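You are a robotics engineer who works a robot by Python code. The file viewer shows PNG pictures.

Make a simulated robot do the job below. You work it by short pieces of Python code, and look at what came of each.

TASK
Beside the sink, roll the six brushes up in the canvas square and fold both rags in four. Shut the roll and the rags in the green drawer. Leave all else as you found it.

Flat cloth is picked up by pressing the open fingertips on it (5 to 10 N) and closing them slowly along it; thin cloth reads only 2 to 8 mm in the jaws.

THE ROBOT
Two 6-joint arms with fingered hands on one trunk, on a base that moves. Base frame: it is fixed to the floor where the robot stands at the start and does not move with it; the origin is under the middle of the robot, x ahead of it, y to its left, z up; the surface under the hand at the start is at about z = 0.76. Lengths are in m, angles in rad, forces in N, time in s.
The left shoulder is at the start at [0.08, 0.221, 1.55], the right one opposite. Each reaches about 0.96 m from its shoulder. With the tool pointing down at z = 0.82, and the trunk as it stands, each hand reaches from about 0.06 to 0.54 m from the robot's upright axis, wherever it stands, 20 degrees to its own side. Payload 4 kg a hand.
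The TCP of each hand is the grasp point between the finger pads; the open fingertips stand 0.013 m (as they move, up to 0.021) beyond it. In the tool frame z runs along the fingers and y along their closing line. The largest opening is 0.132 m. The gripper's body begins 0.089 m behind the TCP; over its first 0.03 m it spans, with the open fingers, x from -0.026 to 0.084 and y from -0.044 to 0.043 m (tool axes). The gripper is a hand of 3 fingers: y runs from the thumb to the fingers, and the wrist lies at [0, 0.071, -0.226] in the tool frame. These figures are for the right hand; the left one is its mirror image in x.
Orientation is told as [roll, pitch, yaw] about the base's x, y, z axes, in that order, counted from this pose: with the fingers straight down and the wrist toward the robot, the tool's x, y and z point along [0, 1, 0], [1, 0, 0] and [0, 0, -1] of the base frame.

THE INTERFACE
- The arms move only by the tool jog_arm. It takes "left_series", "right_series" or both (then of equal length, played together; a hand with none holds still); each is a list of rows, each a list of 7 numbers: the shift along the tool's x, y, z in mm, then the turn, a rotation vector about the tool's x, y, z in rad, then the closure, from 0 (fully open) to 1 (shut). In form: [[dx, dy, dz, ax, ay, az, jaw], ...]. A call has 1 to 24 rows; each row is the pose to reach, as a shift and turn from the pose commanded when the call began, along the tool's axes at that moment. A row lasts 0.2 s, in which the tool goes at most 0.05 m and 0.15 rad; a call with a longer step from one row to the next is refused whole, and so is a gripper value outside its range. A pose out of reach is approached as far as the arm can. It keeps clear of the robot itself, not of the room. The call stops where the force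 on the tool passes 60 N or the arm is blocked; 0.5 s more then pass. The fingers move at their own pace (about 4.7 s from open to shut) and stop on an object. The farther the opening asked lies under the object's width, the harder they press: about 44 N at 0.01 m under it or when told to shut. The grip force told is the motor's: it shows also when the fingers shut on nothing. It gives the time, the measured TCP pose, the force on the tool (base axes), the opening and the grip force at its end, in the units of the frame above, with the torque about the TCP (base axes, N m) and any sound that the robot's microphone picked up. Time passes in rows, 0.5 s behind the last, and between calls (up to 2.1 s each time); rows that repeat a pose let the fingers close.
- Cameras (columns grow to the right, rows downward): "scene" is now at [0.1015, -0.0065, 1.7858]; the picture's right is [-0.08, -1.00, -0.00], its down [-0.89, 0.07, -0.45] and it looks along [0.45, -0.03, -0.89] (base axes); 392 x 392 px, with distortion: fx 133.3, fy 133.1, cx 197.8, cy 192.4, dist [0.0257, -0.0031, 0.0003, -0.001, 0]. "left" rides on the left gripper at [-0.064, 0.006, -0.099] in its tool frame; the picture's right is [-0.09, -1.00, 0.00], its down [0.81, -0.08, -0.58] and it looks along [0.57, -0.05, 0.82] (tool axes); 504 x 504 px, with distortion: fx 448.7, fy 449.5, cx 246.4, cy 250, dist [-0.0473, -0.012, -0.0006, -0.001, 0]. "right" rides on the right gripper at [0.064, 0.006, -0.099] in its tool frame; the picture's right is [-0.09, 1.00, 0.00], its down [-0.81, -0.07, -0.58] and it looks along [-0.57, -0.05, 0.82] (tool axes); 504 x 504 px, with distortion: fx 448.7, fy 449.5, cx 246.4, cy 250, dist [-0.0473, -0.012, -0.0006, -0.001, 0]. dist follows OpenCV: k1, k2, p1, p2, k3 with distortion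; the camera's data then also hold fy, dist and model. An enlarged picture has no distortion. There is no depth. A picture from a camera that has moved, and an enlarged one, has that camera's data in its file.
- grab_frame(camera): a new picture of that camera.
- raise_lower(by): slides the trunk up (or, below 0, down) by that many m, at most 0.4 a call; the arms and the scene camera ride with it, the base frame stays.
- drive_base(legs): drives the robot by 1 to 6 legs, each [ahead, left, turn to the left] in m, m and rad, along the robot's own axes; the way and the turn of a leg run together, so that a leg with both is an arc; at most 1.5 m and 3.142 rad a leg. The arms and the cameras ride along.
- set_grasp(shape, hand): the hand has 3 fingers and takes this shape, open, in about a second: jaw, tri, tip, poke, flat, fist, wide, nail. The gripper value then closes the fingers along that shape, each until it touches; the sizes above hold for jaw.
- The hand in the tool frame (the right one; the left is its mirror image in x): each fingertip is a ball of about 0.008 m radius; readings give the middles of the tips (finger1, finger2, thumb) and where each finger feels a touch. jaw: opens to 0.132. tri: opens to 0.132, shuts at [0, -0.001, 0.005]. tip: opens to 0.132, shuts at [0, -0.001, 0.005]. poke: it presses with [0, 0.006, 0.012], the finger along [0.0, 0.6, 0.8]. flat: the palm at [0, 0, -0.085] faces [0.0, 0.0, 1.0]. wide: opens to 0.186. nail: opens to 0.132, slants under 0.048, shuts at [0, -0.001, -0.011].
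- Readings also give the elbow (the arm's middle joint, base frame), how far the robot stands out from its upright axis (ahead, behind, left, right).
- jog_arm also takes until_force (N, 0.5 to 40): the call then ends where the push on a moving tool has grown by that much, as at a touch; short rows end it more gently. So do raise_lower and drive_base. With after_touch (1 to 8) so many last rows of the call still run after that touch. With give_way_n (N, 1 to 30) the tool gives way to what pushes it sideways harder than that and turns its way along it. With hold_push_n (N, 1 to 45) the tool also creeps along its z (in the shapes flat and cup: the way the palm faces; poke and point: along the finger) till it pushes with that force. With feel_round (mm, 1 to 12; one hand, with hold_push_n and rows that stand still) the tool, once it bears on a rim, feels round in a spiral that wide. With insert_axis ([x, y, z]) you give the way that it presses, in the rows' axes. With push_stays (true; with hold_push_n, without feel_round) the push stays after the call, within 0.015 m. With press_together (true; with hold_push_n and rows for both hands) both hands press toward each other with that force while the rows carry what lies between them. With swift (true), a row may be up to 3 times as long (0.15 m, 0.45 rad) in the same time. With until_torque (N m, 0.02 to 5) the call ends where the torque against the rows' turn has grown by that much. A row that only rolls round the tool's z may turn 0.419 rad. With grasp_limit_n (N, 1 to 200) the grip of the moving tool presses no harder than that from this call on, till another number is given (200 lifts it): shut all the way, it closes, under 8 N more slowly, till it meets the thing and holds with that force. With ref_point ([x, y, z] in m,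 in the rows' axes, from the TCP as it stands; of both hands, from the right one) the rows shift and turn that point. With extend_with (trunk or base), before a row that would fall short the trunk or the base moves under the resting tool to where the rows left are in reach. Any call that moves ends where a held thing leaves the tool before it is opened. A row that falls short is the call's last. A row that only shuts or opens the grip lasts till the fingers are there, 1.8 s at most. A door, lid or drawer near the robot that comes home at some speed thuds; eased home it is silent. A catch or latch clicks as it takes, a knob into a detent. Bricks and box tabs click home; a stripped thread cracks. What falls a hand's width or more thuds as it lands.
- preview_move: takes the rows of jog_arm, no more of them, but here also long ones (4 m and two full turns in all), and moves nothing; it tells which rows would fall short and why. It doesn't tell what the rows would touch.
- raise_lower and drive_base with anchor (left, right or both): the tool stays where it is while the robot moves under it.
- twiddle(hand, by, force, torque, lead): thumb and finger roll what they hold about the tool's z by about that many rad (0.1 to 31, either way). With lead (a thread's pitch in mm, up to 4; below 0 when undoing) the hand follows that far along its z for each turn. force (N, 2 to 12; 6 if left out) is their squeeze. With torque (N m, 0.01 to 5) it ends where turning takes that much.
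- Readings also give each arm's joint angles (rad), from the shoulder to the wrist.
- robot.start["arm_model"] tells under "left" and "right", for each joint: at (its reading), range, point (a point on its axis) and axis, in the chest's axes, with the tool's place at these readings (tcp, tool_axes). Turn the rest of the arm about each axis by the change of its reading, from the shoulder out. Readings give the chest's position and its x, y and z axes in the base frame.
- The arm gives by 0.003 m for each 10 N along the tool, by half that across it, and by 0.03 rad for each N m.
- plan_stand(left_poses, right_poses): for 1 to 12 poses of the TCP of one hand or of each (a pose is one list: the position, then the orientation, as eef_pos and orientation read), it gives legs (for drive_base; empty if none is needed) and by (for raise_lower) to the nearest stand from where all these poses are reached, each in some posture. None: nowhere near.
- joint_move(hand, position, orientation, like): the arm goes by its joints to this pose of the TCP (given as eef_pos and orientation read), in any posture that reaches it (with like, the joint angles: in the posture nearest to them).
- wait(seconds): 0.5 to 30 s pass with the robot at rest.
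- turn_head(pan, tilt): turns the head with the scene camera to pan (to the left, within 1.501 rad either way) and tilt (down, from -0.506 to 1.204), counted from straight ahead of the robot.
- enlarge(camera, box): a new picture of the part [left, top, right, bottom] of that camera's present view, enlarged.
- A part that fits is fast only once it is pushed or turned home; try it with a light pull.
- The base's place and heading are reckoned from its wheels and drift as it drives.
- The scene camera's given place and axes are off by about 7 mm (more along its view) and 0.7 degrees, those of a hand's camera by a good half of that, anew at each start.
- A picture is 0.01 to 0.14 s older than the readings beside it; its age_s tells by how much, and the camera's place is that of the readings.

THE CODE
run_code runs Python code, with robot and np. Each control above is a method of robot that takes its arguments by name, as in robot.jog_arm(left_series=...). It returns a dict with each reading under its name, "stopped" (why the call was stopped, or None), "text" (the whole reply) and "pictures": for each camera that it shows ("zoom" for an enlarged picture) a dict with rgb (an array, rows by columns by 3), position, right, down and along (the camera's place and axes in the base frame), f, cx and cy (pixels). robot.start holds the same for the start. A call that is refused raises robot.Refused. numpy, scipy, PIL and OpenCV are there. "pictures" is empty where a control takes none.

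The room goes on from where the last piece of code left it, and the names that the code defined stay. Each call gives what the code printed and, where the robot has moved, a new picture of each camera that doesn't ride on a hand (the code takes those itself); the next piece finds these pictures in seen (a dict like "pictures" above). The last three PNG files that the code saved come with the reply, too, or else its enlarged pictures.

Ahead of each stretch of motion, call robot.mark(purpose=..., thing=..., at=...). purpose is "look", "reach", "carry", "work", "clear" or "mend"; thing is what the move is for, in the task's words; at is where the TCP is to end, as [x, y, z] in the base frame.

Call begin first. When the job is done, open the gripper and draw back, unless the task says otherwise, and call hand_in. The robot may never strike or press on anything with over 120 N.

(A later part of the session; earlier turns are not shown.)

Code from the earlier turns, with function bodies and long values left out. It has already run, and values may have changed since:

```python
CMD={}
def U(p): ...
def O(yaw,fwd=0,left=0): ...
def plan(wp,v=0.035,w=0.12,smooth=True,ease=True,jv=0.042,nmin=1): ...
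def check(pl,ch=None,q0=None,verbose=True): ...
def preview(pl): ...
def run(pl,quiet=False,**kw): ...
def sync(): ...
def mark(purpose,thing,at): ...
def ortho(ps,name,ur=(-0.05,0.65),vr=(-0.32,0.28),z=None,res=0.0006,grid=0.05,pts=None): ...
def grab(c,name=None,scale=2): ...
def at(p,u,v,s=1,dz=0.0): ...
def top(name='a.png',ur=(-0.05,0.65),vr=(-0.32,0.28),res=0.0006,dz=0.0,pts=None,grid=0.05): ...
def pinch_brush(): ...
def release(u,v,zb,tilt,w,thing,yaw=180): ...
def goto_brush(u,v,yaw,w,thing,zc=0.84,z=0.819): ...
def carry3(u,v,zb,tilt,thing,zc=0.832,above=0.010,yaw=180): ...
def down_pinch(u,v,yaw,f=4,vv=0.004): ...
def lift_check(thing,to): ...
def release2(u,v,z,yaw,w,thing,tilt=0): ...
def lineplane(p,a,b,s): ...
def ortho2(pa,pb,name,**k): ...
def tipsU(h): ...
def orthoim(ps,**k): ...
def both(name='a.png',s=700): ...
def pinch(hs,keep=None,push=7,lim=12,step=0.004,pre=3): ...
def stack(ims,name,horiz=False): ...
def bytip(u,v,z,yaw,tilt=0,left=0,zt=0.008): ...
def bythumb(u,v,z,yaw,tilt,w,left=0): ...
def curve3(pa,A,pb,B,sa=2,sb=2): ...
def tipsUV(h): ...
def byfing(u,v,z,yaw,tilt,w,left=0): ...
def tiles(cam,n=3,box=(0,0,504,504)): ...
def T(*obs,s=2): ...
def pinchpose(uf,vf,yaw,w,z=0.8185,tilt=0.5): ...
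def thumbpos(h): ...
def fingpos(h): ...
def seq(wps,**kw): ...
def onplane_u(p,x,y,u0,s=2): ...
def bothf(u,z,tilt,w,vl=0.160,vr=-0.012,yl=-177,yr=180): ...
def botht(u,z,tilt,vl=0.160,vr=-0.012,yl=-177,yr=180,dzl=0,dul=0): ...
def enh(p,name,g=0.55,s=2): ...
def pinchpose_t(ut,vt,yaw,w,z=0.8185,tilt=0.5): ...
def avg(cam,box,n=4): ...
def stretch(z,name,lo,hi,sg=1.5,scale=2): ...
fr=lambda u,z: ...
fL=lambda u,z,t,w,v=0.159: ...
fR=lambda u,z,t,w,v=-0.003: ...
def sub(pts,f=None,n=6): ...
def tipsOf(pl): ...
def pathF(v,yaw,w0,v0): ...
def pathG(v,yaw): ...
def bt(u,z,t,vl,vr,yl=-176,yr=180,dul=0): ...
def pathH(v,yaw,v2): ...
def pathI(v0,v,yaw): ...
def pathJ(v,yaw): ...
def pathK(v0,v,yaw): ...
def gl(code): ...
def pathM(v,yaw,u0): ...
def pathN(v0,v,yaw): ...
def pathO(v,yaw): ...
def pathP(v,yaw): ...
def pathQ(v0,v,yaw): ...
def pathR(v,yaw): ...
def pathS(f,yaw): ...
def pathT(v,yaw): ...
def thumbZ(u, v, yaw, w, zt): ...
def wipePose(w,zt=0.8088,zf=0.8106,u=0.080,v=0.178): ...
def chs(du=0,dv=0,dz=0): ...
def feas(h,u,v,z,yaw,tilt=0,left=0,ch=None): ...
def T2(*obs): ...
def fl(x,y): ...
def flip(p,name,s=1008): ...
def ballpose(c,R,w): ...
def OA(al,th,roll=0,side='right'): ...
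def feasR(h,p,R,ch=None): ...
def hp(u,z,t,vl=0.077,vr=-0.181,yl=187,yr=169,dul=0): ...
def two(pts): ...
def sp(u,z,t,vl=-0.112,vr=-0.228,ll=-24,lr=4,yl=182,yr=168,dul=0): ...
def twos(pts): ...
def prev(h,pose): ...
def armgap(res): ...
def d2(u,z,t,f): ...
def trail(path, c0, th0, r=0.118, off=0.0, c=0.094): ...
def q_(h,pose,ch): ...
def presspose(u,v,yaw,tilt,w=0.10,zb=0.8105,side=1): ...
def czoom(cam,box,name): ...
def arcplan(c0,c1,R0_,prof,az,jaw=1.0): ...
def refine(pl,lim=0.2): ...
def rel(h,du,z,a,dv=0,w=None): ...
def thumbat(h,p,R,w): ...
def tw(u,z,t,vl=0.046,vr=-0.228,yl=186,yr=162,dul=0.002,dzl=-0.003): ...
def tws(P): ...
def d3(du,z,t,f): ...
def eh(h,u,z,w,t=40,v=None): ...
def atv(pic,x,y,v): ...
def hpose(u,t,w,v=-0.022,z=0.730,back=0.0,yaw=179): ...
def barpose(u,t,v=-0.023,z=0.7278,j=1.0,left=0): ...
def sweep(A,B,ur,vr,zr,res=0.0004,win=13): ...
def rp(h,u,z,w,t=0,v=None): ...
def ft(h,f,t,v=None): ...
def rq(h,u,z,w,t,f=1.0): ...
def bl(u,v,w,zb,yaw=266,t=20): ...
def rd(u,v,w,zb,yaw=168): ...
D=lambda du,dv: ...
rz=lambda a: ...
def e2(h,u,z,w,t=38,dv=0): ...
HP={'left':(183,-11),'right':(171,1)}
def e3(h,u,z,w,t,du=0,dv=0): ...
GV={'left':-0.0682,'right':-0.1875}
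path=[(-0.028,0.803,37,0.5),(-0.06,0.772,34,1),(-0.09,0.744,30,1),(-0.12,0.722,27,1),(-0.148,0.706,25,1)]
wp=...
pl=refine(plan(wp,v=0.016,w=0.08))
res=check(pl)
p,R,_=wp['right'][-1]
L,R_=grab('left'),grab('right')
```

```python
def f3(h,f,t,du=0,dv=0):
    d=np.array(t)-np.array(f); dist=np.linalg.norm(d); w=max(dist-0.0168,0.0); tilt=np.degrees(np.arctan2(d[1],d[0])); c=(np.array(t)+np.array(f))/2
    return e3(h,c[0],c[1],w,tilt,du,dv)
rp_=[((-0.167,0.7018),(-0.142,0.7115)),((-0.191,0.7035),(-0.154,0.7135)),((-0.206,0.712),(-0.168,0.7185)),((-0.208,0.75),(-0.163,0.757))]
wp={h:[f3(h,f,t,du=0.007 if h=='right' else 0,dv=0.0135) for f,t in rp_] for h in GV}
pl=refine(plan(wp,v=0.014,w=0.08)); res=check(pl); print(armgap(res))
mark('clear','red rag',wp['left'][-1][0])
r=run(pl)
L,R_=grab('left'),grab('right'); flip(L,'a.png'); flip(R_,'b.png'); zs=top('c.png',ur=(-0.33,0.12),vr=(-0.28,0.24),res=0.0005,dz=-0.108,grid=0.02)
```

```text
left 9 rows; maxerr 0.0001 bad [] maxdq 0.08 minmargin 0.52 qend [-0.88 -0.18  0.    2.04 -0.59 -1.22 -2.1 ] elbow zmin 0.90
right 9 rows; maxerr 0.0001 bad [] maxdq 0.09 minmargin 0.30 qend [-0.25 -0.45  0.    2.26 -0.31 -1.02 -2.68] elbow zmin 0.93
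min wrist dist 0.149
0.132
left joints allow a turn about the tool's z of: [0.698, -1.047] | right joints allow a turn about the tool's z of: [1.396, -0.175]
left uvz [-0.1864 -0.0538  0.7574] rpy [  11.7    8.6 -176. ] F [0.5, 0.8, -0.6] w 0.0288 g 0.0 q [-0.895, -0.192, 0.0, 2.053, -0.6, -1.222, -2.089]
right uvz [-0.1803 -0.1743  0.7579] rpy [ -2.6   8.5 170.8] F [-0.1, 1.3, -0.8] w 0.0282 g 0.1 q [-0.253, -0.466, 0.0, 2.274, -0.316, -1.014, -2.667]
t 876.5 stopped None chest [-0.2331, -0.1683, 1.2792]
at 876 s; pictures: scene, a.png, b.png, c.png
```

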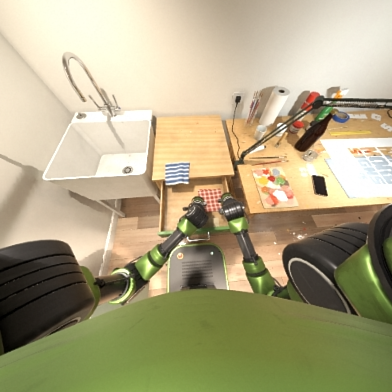

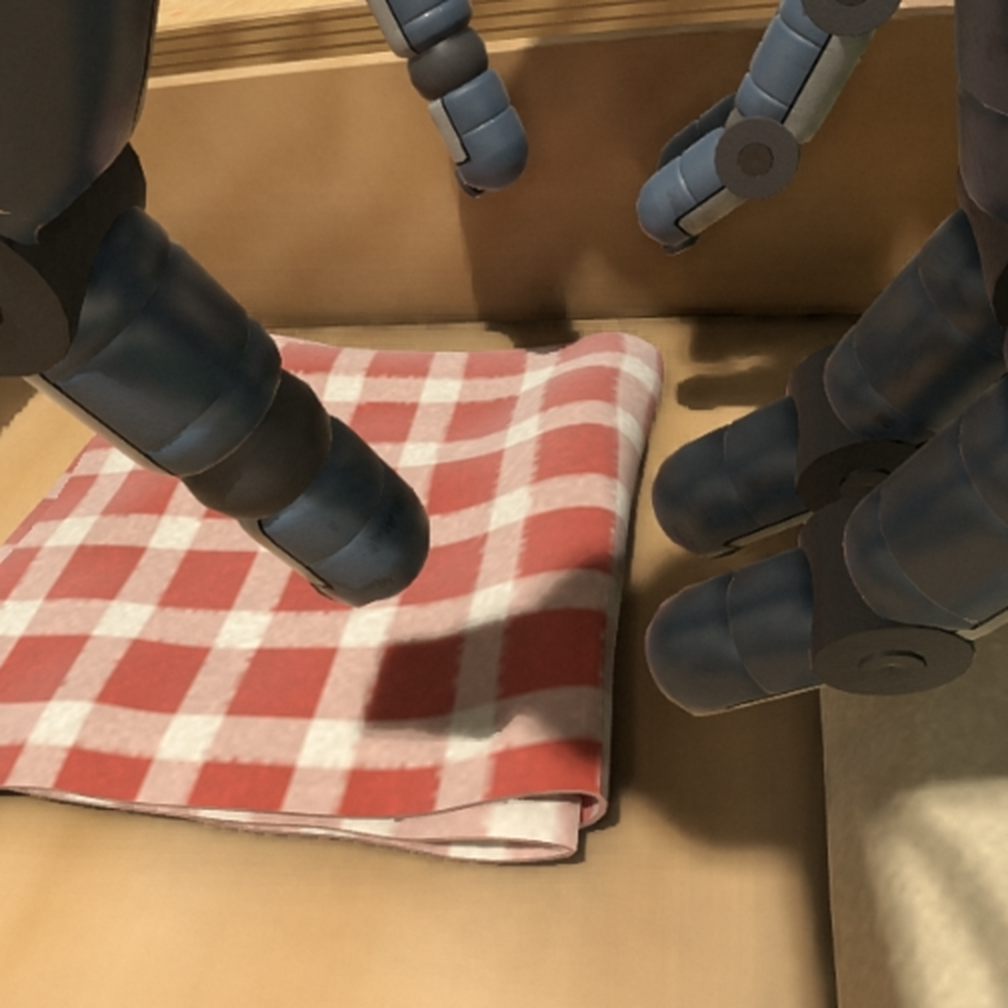

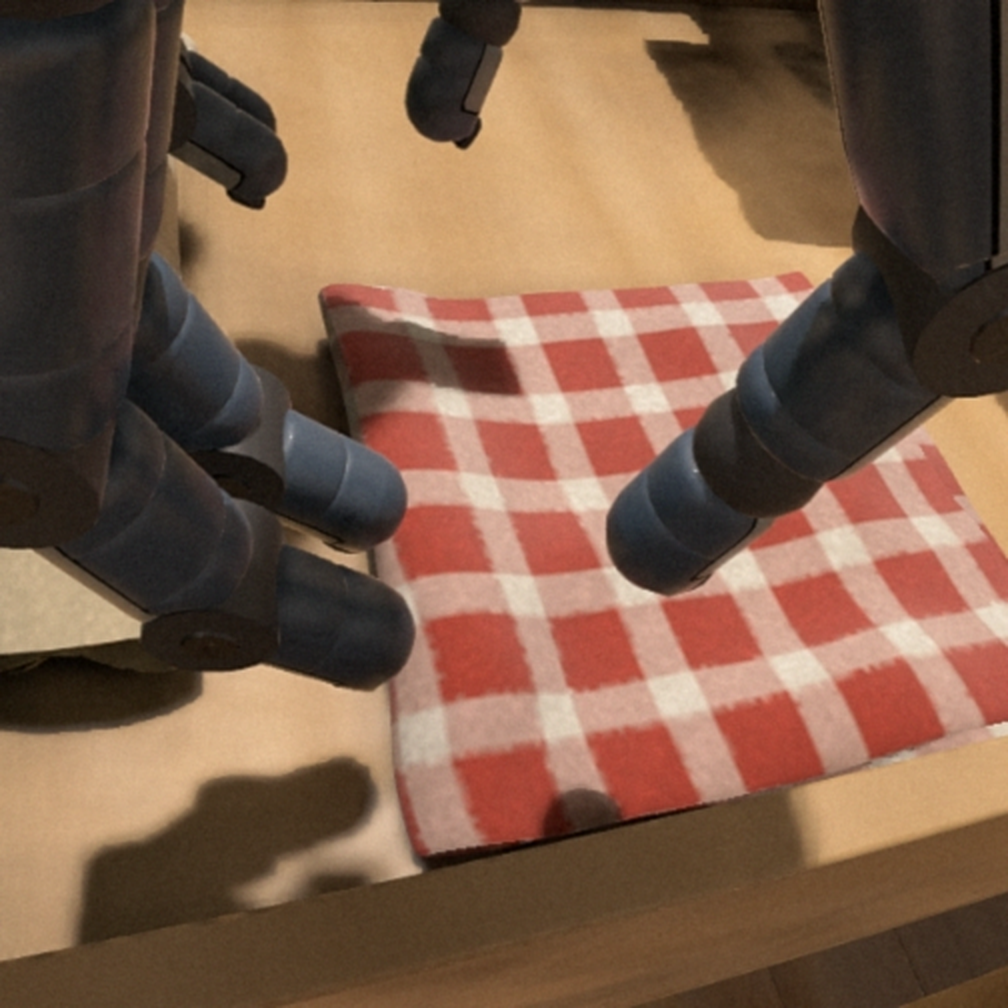

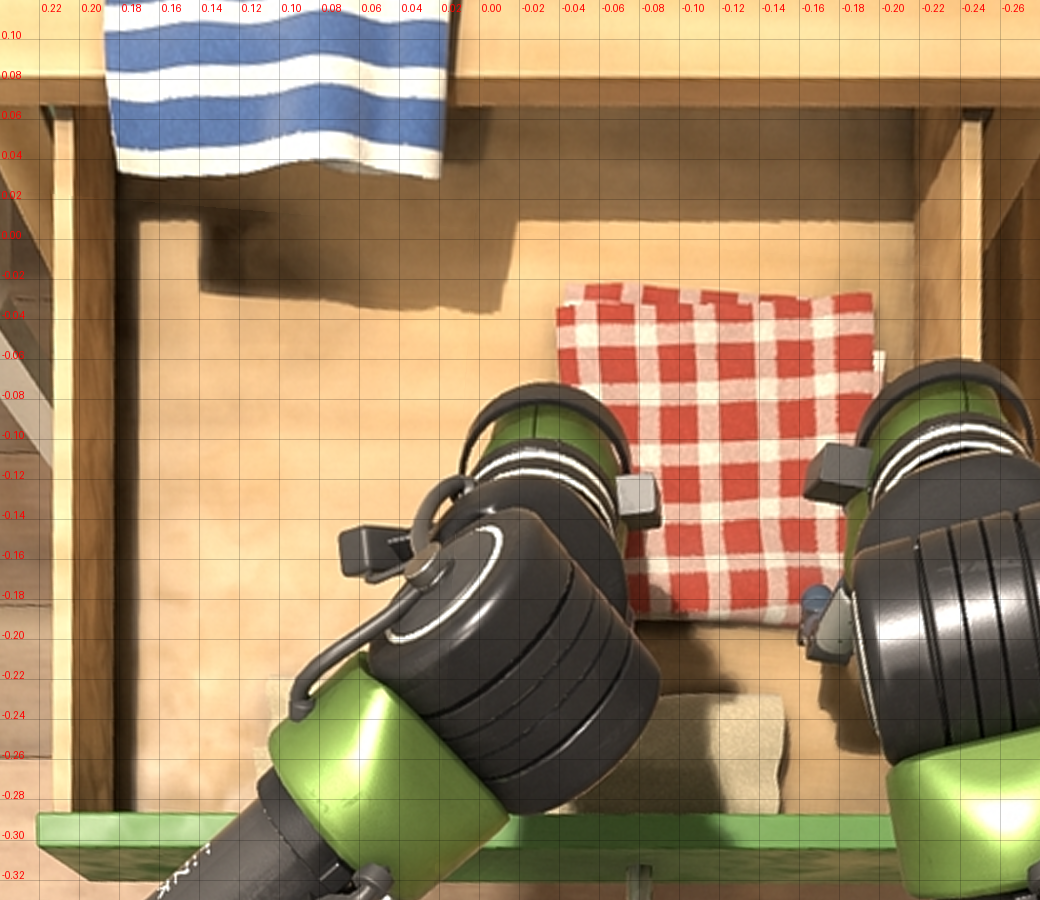

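```python
HP={'left':(189,1),'right':(177,17)}; GV={'left':0.139,'right':0.036}
wp={'left':[ballpose([-0.15,0.02,0.795],O(186,18,-7),0.045),e2('left',-0.09,0.778,0.066,32,-0.015),e2('left',-0.062,0.768,0.08)],
    'right':[ballpose([-0.15,-0.105,0.795],O(173,18,6),0.045),e2('right',-0.09,0.778,0.066,32,-0.02),e2('right',-0.062,0.768,0.08)]}
pl=refine(plan(wp,v=0.035)); res=check(pl); print(armgap(res),[round(float(np.linalg.norm(a[4]-b[4])),3) for a,b in zip(res['left'],res['right'])])
print(preview(pl)['text'][:120] if len(pl['left'])<=24 else len(pl['left']))
print(np.round([U(wp[h][-1][0]+wp[h][-1][1]@np.array([0,-0.049,0.004])) for h in GV],3))
```

```text
left 11 rows; maxerr 0.0000 bad [] maxdq 0.09 minmargin 0.37 qend [-0.33 -0.27  0.    2.03 -0.85 -0.6  -2.2 ] elbow zmin 0.90
right 11 rows; maxerr 0.0000 bad [] maxdq 0.09 minmargin 0.26 qend [-0.63 -0.13  0.    1.88 -0.95 -0.63 -1.88] elbow zmin 0.90
min wrist dist 0.153
0.133 [0.153, 0.156, 0.157, 0.159, 0.16, 0.16, 0.16, 0.16, 0.158, 0.156, 0.155]
every row is in reach
left fingertips at the last pose, as now bent (base frame): [[0.263, 0.046, 0.783], [0.268, 0.023, 0.784], [0.299, 0.046, 0.812]]
right fingertips at the last pose, as now bent (base frame): [[0.281, -0.086, 0.78], [0.277, -0.063, 0.788], [0.314, -0.077, 0.811]]
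every row is in reach
left fingertips at the last pose, as now bent (base frame): [[0.263, 0.046, 0.783], [0.268, 0.023,
[[0.013 0.154 0.828]
 [0.014 0.022 0.826]]
at 876 s; pictures: scene
```

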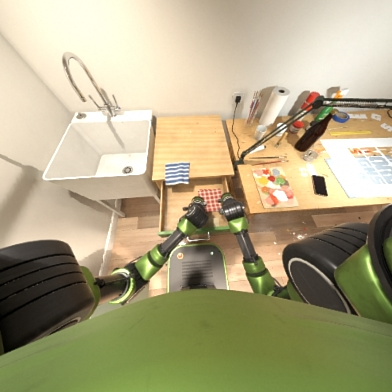

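```python
wp={'left':[ballpose([-0.15,0.02,0.80],O(186,18,-7),0.05),e2('left',-0.098,0.782,0.076,33,-0.015),e2('left',-0.068,0.769,0.09,39)],
    'right':[ballpose([-0.15,-0.105,0.80],O(173,18,6),0.05),e2('right',-0.098,0.782,0.076,33,-0.02),e2('right',-0.068,0.769,0.09,39)]}
pl=refine(plan(wp,v=0.035)); res=check(pl); print(armgap(res))
mark('reach','blue rag',wp['left'][-1][0])
r=run(pl)
for h in ('left','right'): print(np.round(tipsU(h),4))
L,R_=grab('left'),grab('right'); flip(L,'a.png'); flip(R_,'b.png'); zs=top('c.png',ur=(-0.33,0.22),vr=(-0.28,0.26),res=0.0006,dz=0.0,grid=0.02)
```

```text
left 13 rows; maxerr 0.0002 bad [] maxdq 0.09 minmargin 0.35 qend [-0.33 -0.29  0.    2.05 -0.88 -0.6  -2.18] elbow zmin 0.90
right 13 rows; maxerr 0.0002 bad [] maxdq 0.09 minmargin 0.24 qend [-0.64 -0.15  0.    1.9  -0.98 -0.63 -1.85] elbow zmin 0.90
min wrist dist 0.153
0.134
left joints allow a turn about the tool's z of: [0.175, -2.269] | right joints allow a turn about the tool's z of: [5.411, -0.349]
left uvz [-0.0303  0.1476  0.8059] rpy [   6.3   38.8 -168.7] F [0.6, 0.6, 0.2] w 0.0899 g 0.1 q [-0.335, -0.298, 0.0, 2.059, -0.883, -0.59, -2.169]
right uvz [-0.0311  0.028   0.8052] rpy [-22.3  37.4 169.6] F [-1.9, 3.6, -0.2] w 0.0906 g 0.0 q [-0.654, -0.155, 0.0, 1.911, -0.99, -0.635, -1.843]
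t 879.5 stopped None chest [-0.2326, -0.1675, 1.2793]
[[-0.0691  0.1513  0.7687]
 [-0.0659  0.128   0.7689]
 [ 0.0134  0.1555  0.8365]]
[[-0.0677  0.0262  0.7661]
 [-0.0684  0.0489  0.7729]
 [ 0.0138  0.0212  0.8356]]
at 879 s; pictures: scene, a.png, b.png, c.png
```

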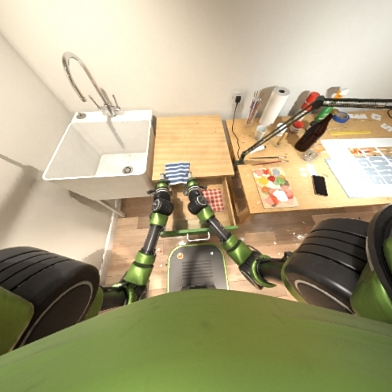

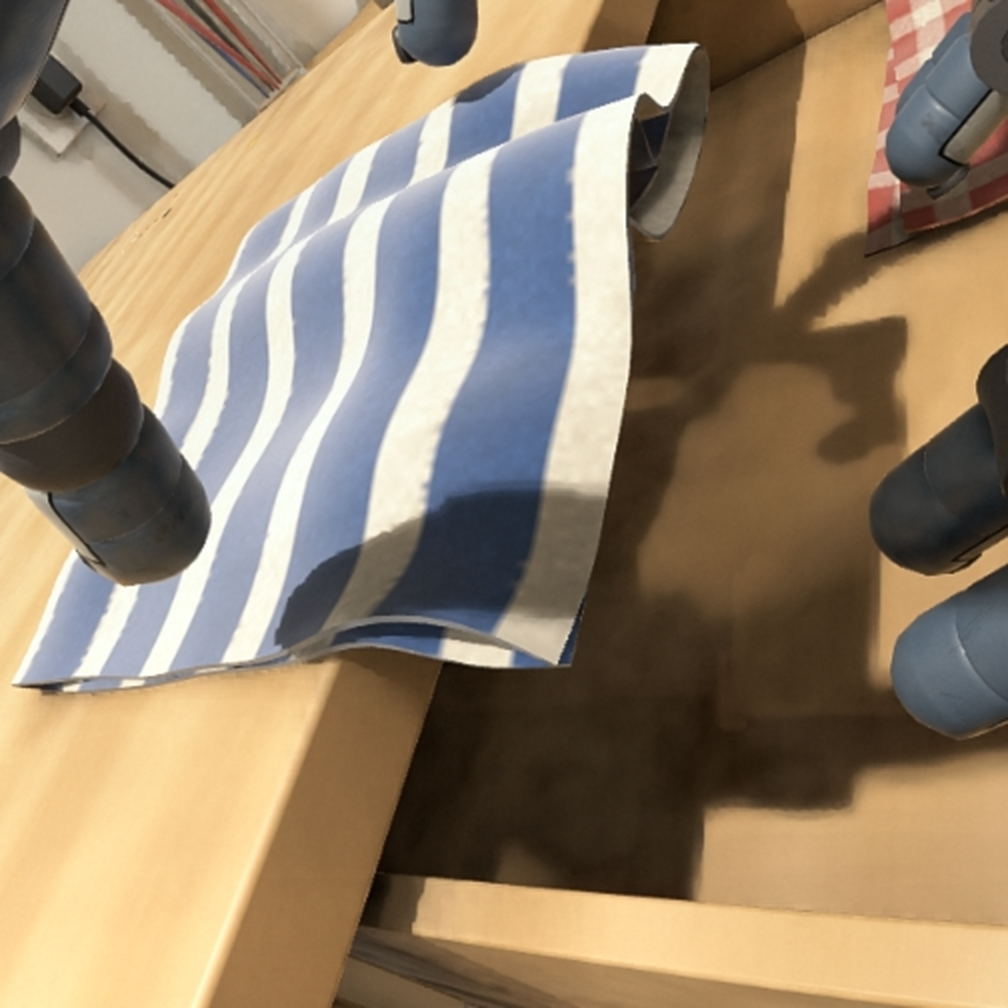

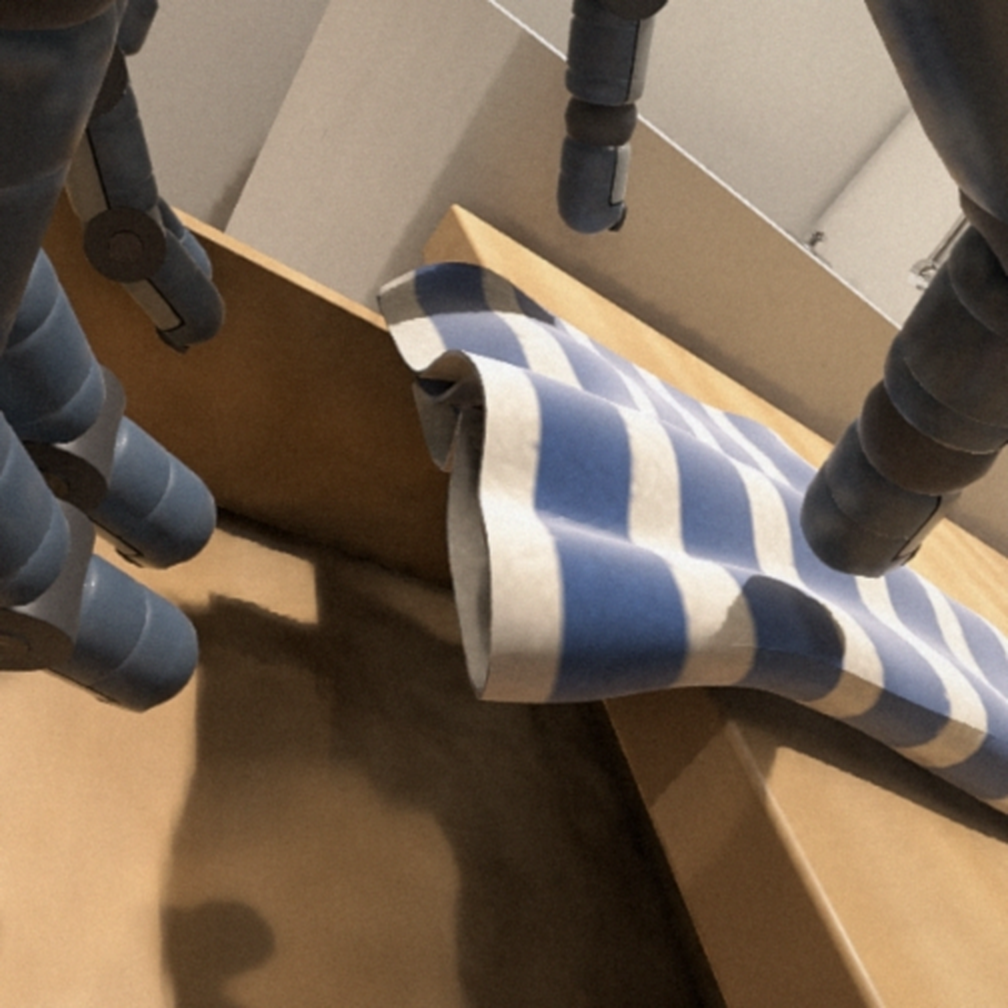

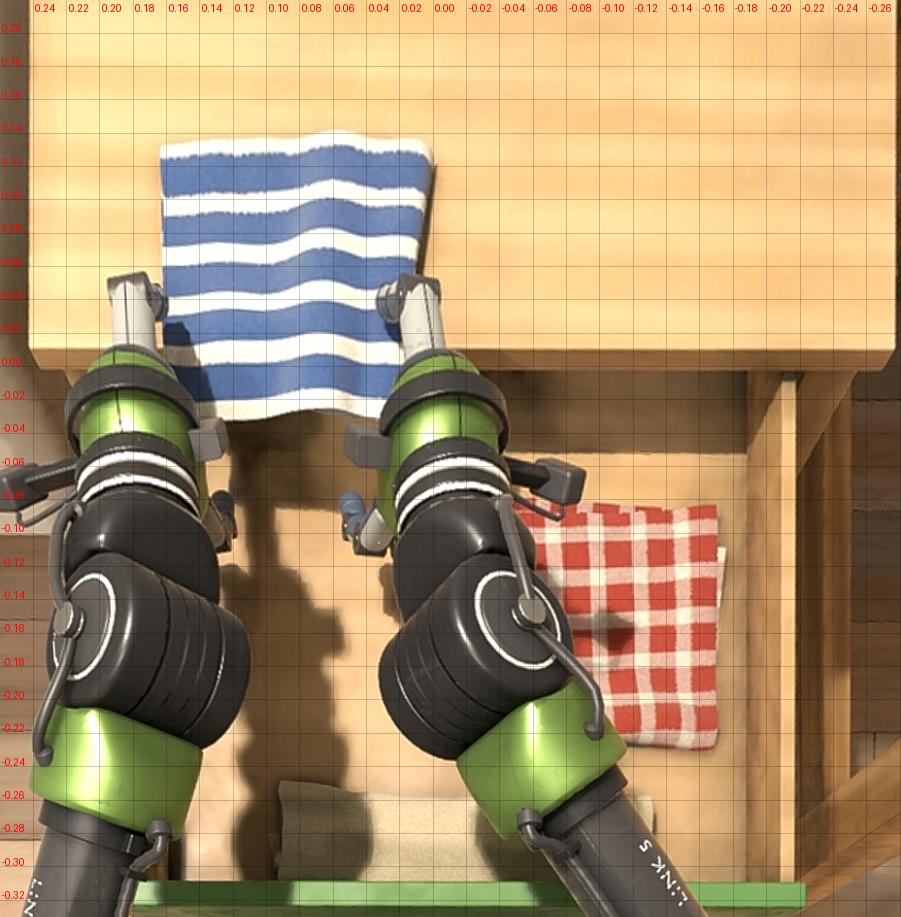

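```python
sync()
print('left corner',T2((L,*fl(558,662),2),(R_,*fl(381,287),2)),'right',T2((L,*fl(700,48),2),(R_,*fl(482,698),2)),'low lobe',T2((L,*fl(655,238),2),(R_,*fl(450,470),2)))
for p in [(570,665),(500,667),(440,660),(330,655)]: print(p,atv(L,*fl(*p),0.161))
czoom('left',[300,480,640,820],'a.png'); czoom('right',[300,230,790,720],'b.png'); czoom('left',[540,20,800,280],'c.png')
```

```text
left corner (array([-0.0234,  0.1553,  0.788 ]), [[-2.2, -0.6], [-1.2, 0.2]]) right (array([-0.03  ,  0.008 ,  0.7944]), [[-7.8, -1.8], [-12.9, 3.7]]) low lobe (array([-0.0237,  0.0666,  0.7914]), [[-0.8, -0.2], [-0.8, 0.2]])
(570, 665) [-0.033   0.161   0.7968]
(500, 667) [-0.0222  0.161   0.7981]
(440, 660) [-0.0141  0.161   0.8015]
(330, 655) [0.0045 0.161  0.8064]
at 879 s; pictures: a.png, b.png, c.png
```

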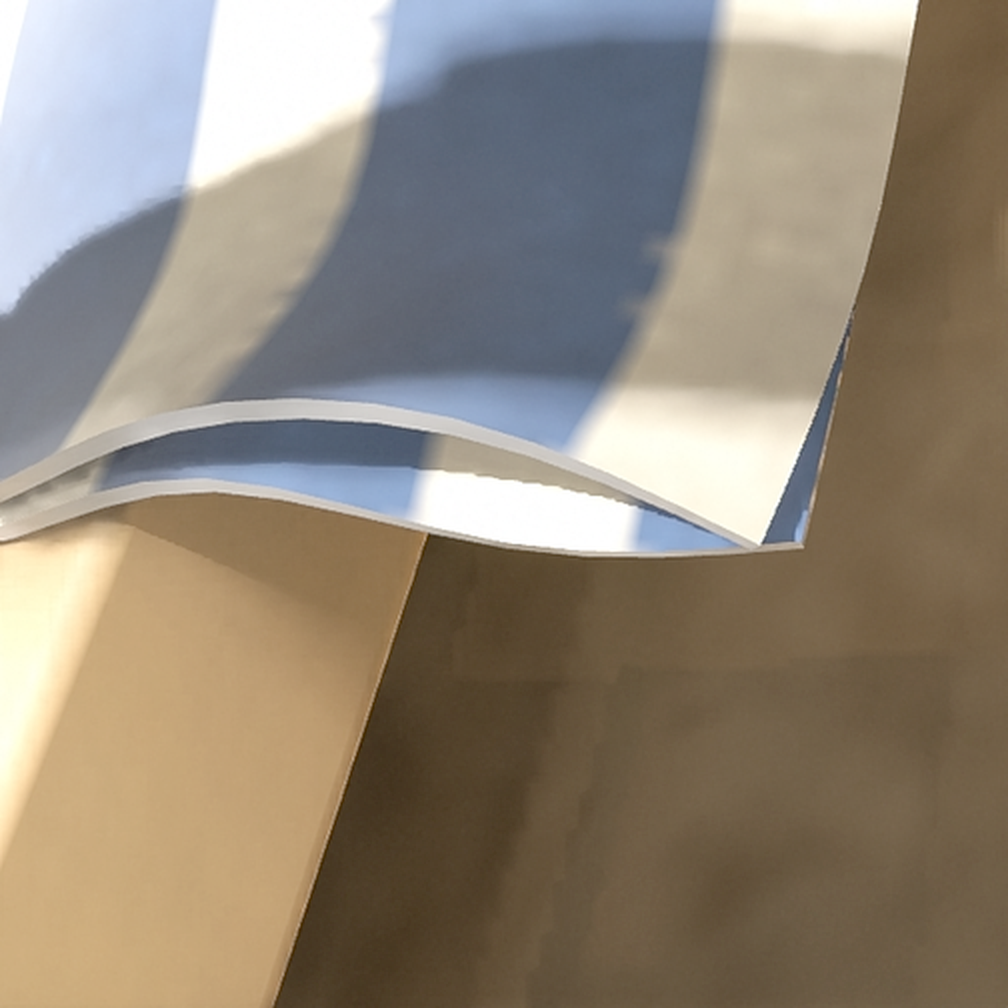

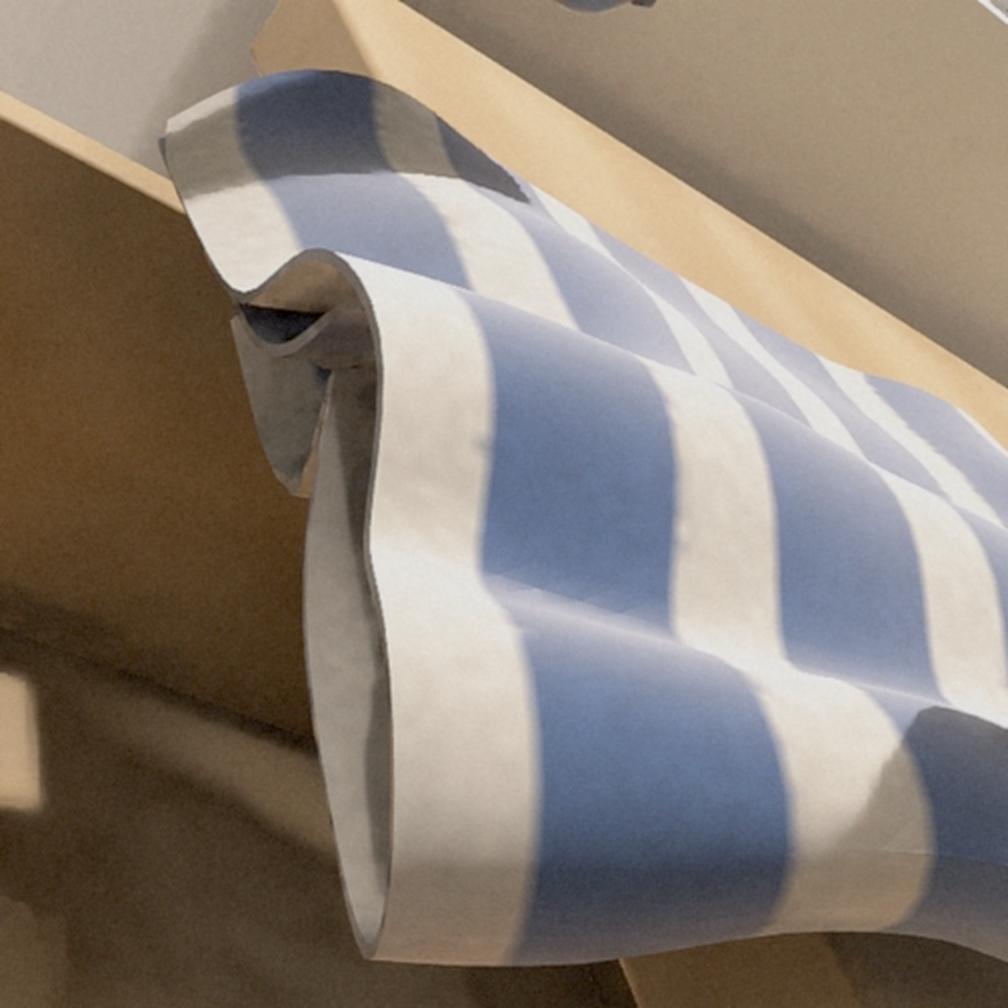

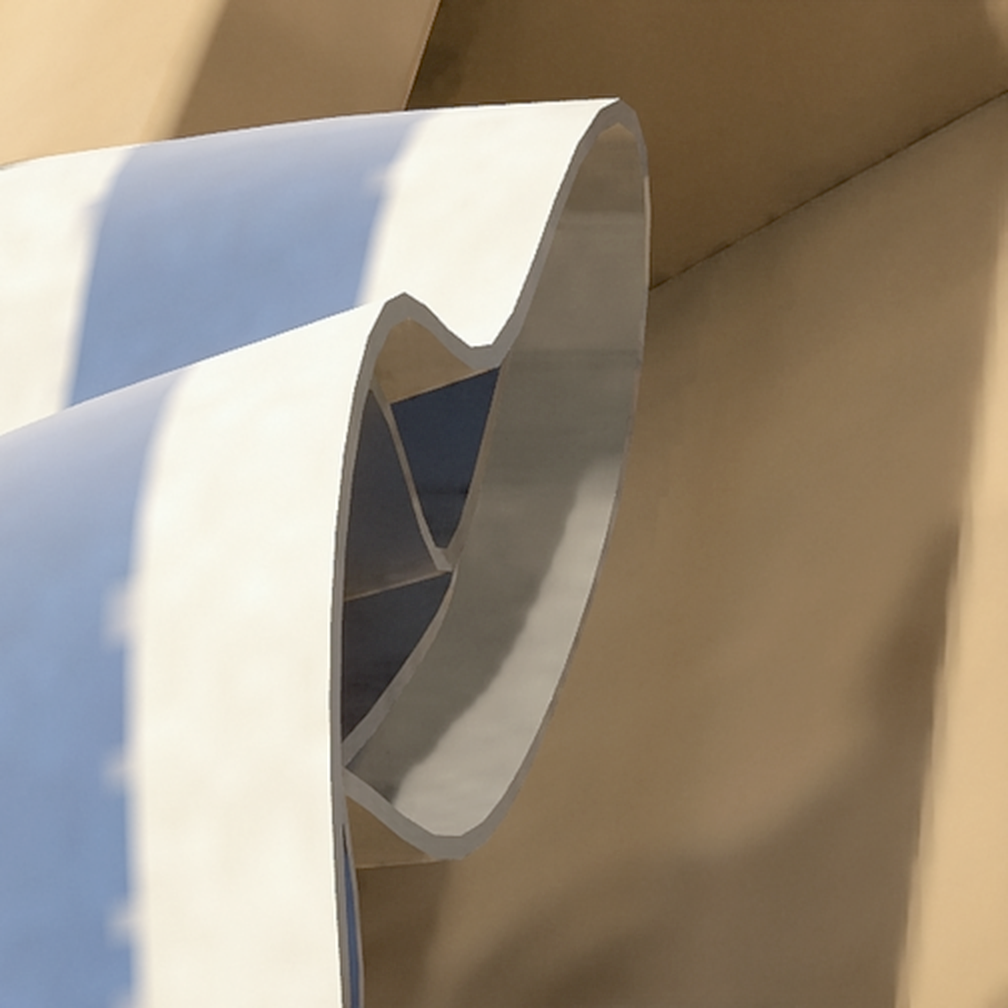

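```python
for v in (0.07,0.085,0.10,0.12,0.14): print(v,atv(R_,*fl(446,469),v),atv(R_,*fl(413,385),v),atv(R_,*fl(425,440),v))
for v in (0.012,0.018): print(atv(R_,*fl(482,698),v),atv(R_,*fl(610,700),v))
ortho([L],'a.png',ur=(-0.05,0.15),vr=(0.0,0.2),z=0.803,res=0.0002,grid=0.01)
czoom('left',[0,560,360,760+160],'b.png')
```

```text
0.07 [-0.0229  0.07    0.7893] [-0.0384  0.07    0.8018] [-0.0301  0.07    0.793 ]
0.085 [-0.0145  0.085   0.7818] [-0.0317  0.085   0.7956] [-0.0225  0.085   0.7859]
0.1 [-0.0061  0.1     0.7742] [-0.025   0.1     0.7894] [-0.0149  0.1     0.7787]
0.12 [0.0051 0.12   0.7642] [-0.0161  0.12    0.7812] [-0.0048  0.12    0.7692]
0.14 [0.0162 0.14   0.7541] [-0.0072  0.14    0.7729] [0.0053 0.14   0.7597]
[-0.029   0.012   0.7884] [-0.01    0.012   0.7949]
[-0.0236  0.018   0.7831] [-0.0032  0.018   0.7901]
at 879 s; pictures: a.png, b.png
```

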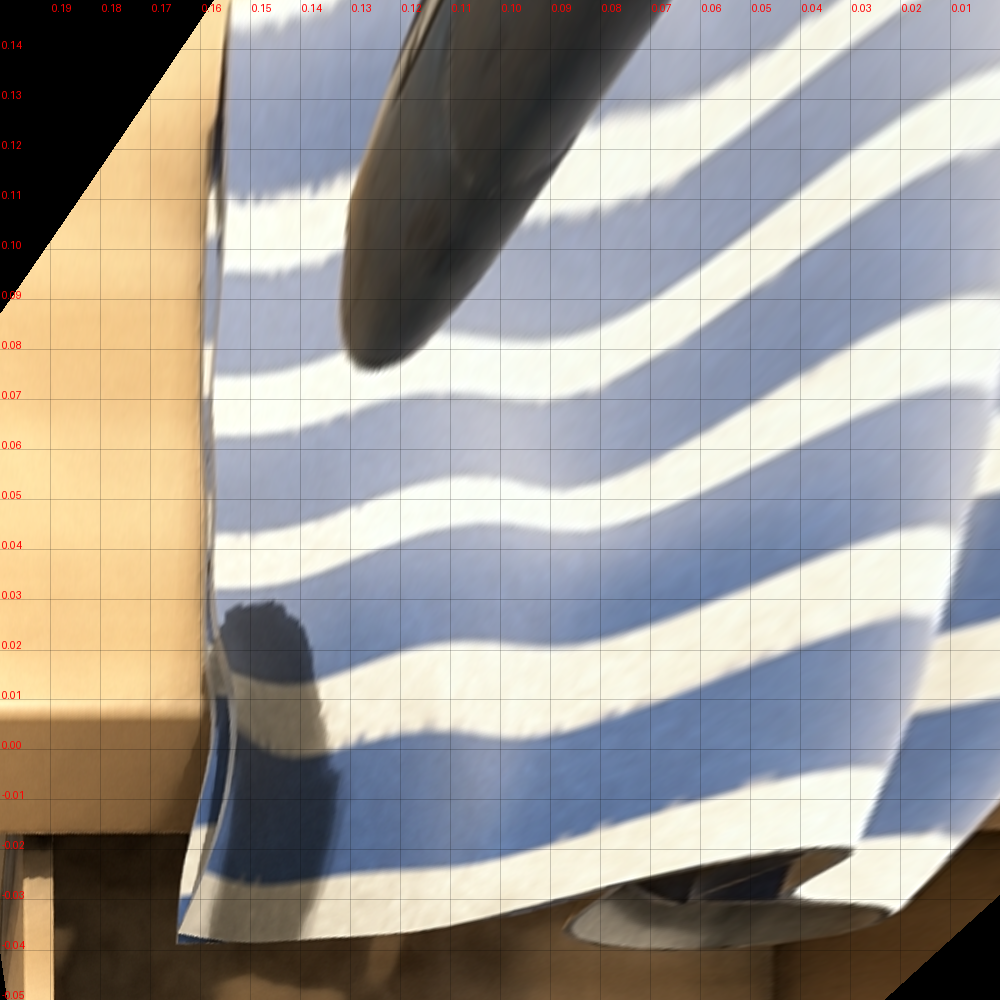

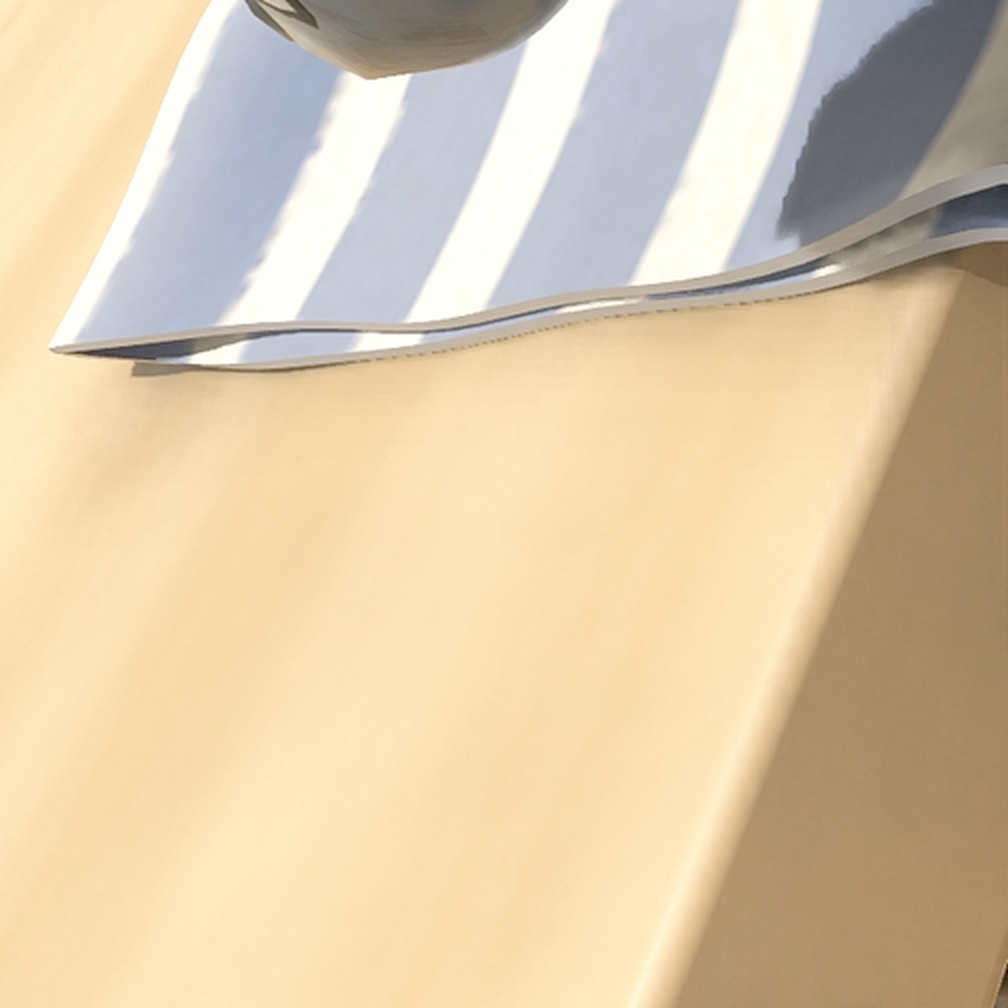

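```python
GV={'left':0.126,'right':0.032}; HP={'left':(189,0),'right':(177,17)}
pathL=[(-0.04,0.755,0.100,40),(0.0,0.752,0.102,40),(0.008,0.758,0.094,40),(0.001,0.772,0.072,40),(0.0,0.786,0.05,40),(-0.0005,0.797,0.034,39)]
pathR=[(-0.04,0.766,0.096,39),(-0.008,0.766,0.094,39),(-0.002,0.769,0.088,39),(0.0,0.776,0.072,39),(0.0,0.787,0.054,39),(-0.0005,0.797,0.038,39)]
wp={'left':[e2('left',*p) for p in pathL],'right':[e2('right',*p) for p in pathR]}
pl=refine(plan(wp,v=0.018,jv=0.04)); res=check(pl); print(armgap(res))
mark('reach','blue rag',wp['left'][-1][0])
r=run(pl,grasp_limit_n=14)
for h in ('left','right'): print(np.round(tipsU(h),4))
L,R_=grab('left'),grab('right'); flip(L,'a.png'); flip(R_,'b.png')
```

```text
left 19 rows; maxerr 0.0002 bad [] maxdq 0.05 minmargin 0.54 qend [-0.33 -0.15  0.    1.97 -0.81 -0.62 -2.25] elbow zmin 0.90
right 19 rows; maxerr 0.0000 bad [] maxdq 0.03 minmargin 0.68 qend [-0.56 -0.04  0.    1.83 -0.86 -0.59 -1.98] elbow zmin 0.90
min wrist dist 0.143
0.119
left joints allow a turn about the tool's z of: [0.175, -2.269] | right joints allow a turn about the tool's z of: [5.585, -0.349]
left uvz [0.0154 0.1302 0.8162] rpy [   7.1   38.6 -168.7] F [1.5, 1.0, 0.2] w 0.0323 g 0.0 q [-0.328, -0.166, 0.0, 1.977, -0.808, -0.613, -2.246]
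right uvz [0.0177 0.0269 0.8171] rpy [-22.2  37.4 169.6] F [-1.4, 3.5, -0.5] w 0.0285 g 2.5 q [-0.571, -0.047, 0.0, 1.84, -0.864, -0.592, -1.977]
t 883.8 stopped None chest [-0.2323, -0.1674, 1.2792]
[[-0.0012  0.1379  0.7957]
 [ 0.0018  0.1144  0.7987]
 [ 0.0351  0.1335  0.8287]]
[[0.0038 0.0196 0.7972]
 [0.0025 0.0424 0.8049]
 [0.0333 0.0252 0.8259]]
at 884 s; pictures: scene, a.png, b.png
```

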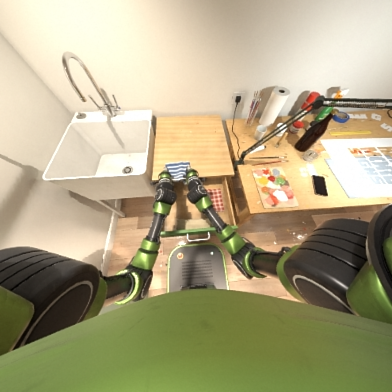

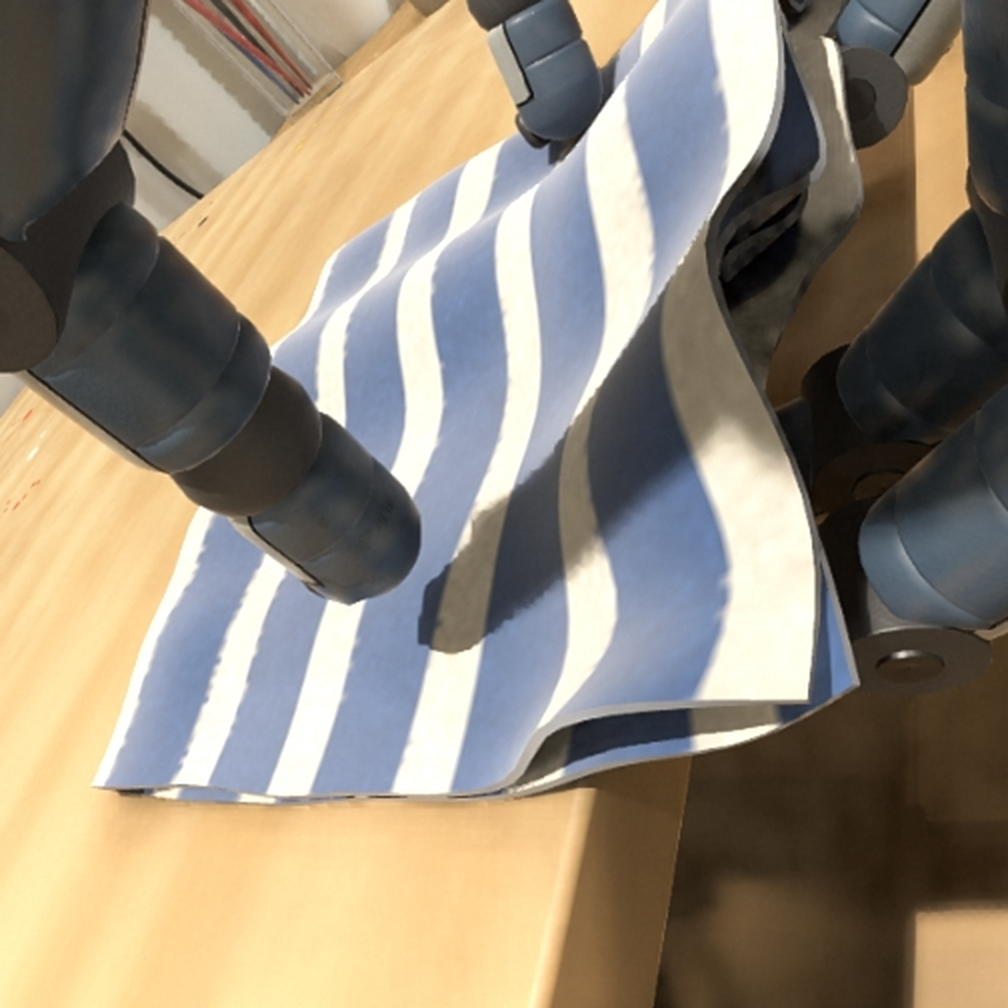

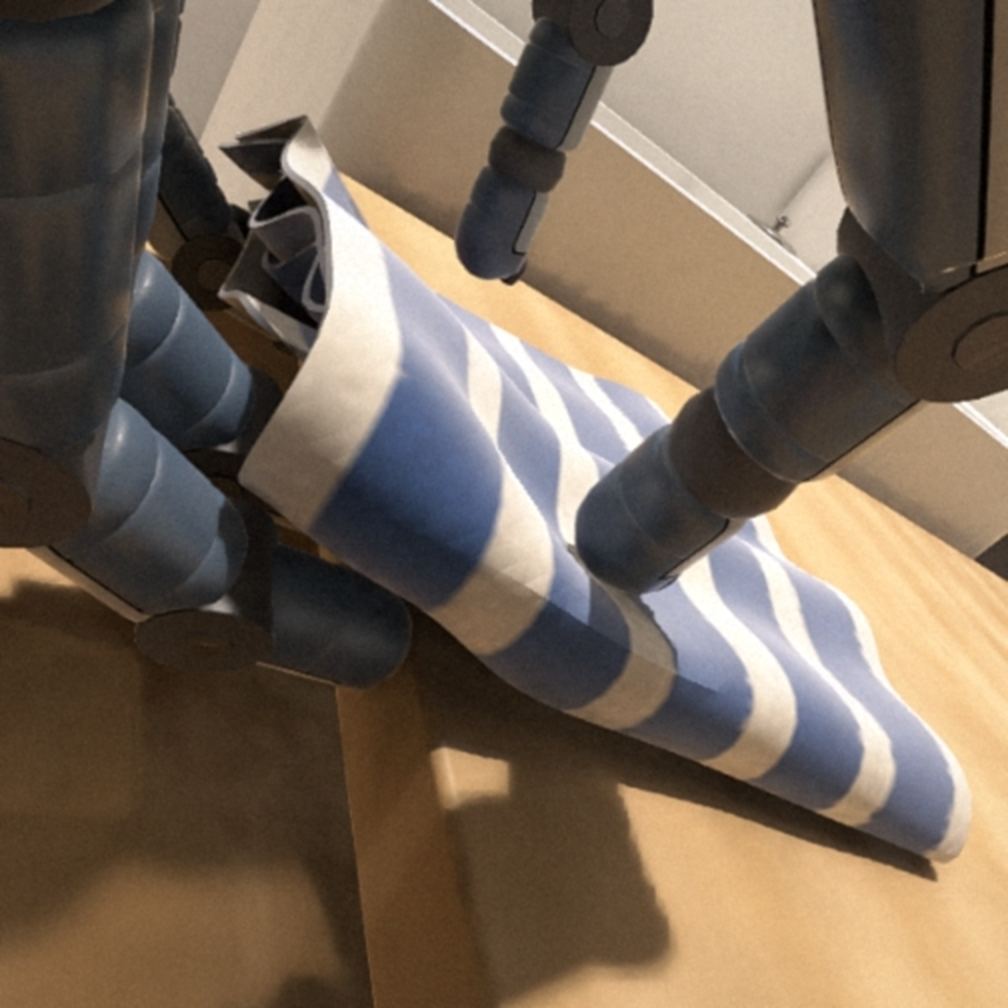

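```python
wp={h:[e2(h,-0.003,0.804,0.018,38.5),e2(h,-0.004,0.809,0.0,38)] for h in GV}
pl=refine(plan(wp,v=0.016,jv=0.04))
for h in pl: pl[h]=pl[h]+[pl[h][-1]]*2
res=check(pl); print(armgap(res))
mark('reach','blue rag',wp['left'][-1][0])
r=run(pl,grasp_limit_n=14)
for h in ('left','right'): print(np.round(tipsU(h),4),U(CMD[h][0]+CMD[h][1]@np.array([0,0,0.0045])).round(4))
L,R_=grab('left'),grab('right'); flip(L,'a.png'); flip(R_,'b.png'); zs=top('c.png',ur=(-0.1,0.22),vr=(-0.1,0.26),res=0.0004,dz=0.0,grid=0.02)
```

```text
left 11 rows; maxerr 0.0000 bad [] maxdq 0.01 minmargin 0.56 qend [-0.35 -0.19  0.    2.01 -0.8  -0.66 -2.25] elbow zmin 0.90
right 11 rows; maxerr 0.0000 bad [] maxdq 0.01 minmargin 0.69 qend [-0.59 -0.07  0.    1.87 -0.85 -0.63 -1.99] elbow zmin 0.90
min wrist dist 0.138
0.114
left joints allow a turn about the tool's z of: [0.349, -2.094] | right joints allow a turn about the tool's z of: [5.585, -0.349]
left uvz [-0.0011  0.1271  0.8178] rpy [   6.8   37.6 -168.9] F [2.2, 1.0, 0.5] w 0.0 g 14.1 q [-0.354, -0.197, 0.0, 2.019, -0.805, -0.653, -2.251]
right uvz [-1.000e-04  2.930e-02  8.173e-01] rpy [-22.1  36.3 169.7] F [-0.3, 3.1, 0.4] w 0.0125 g 14.1 q [-0.6, -0.077, 0.0, 1.881, -0.859, -0.632, -1.979]
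t 886.9 stopped None chest [-0.2324, -0.1675, 1.2793]
[[-2.200e-03  1.383e-01  8.110e-01]
 [-6.000e-04  1.144e-01  8.110e-01]
 [ 9.400e-03  1.280e-01  8.194e-01]] [0.0019 0.1273 0.8143]
[[-0.0065  0.0205  0.8055]
 [-0.0069  0.0434  0.8133]
 [ 0.0058  0.028   0.8208]] [0.002  0.0307 0.8141]
at 887 s; pictures: scene, a.png, b.png, c.png
```

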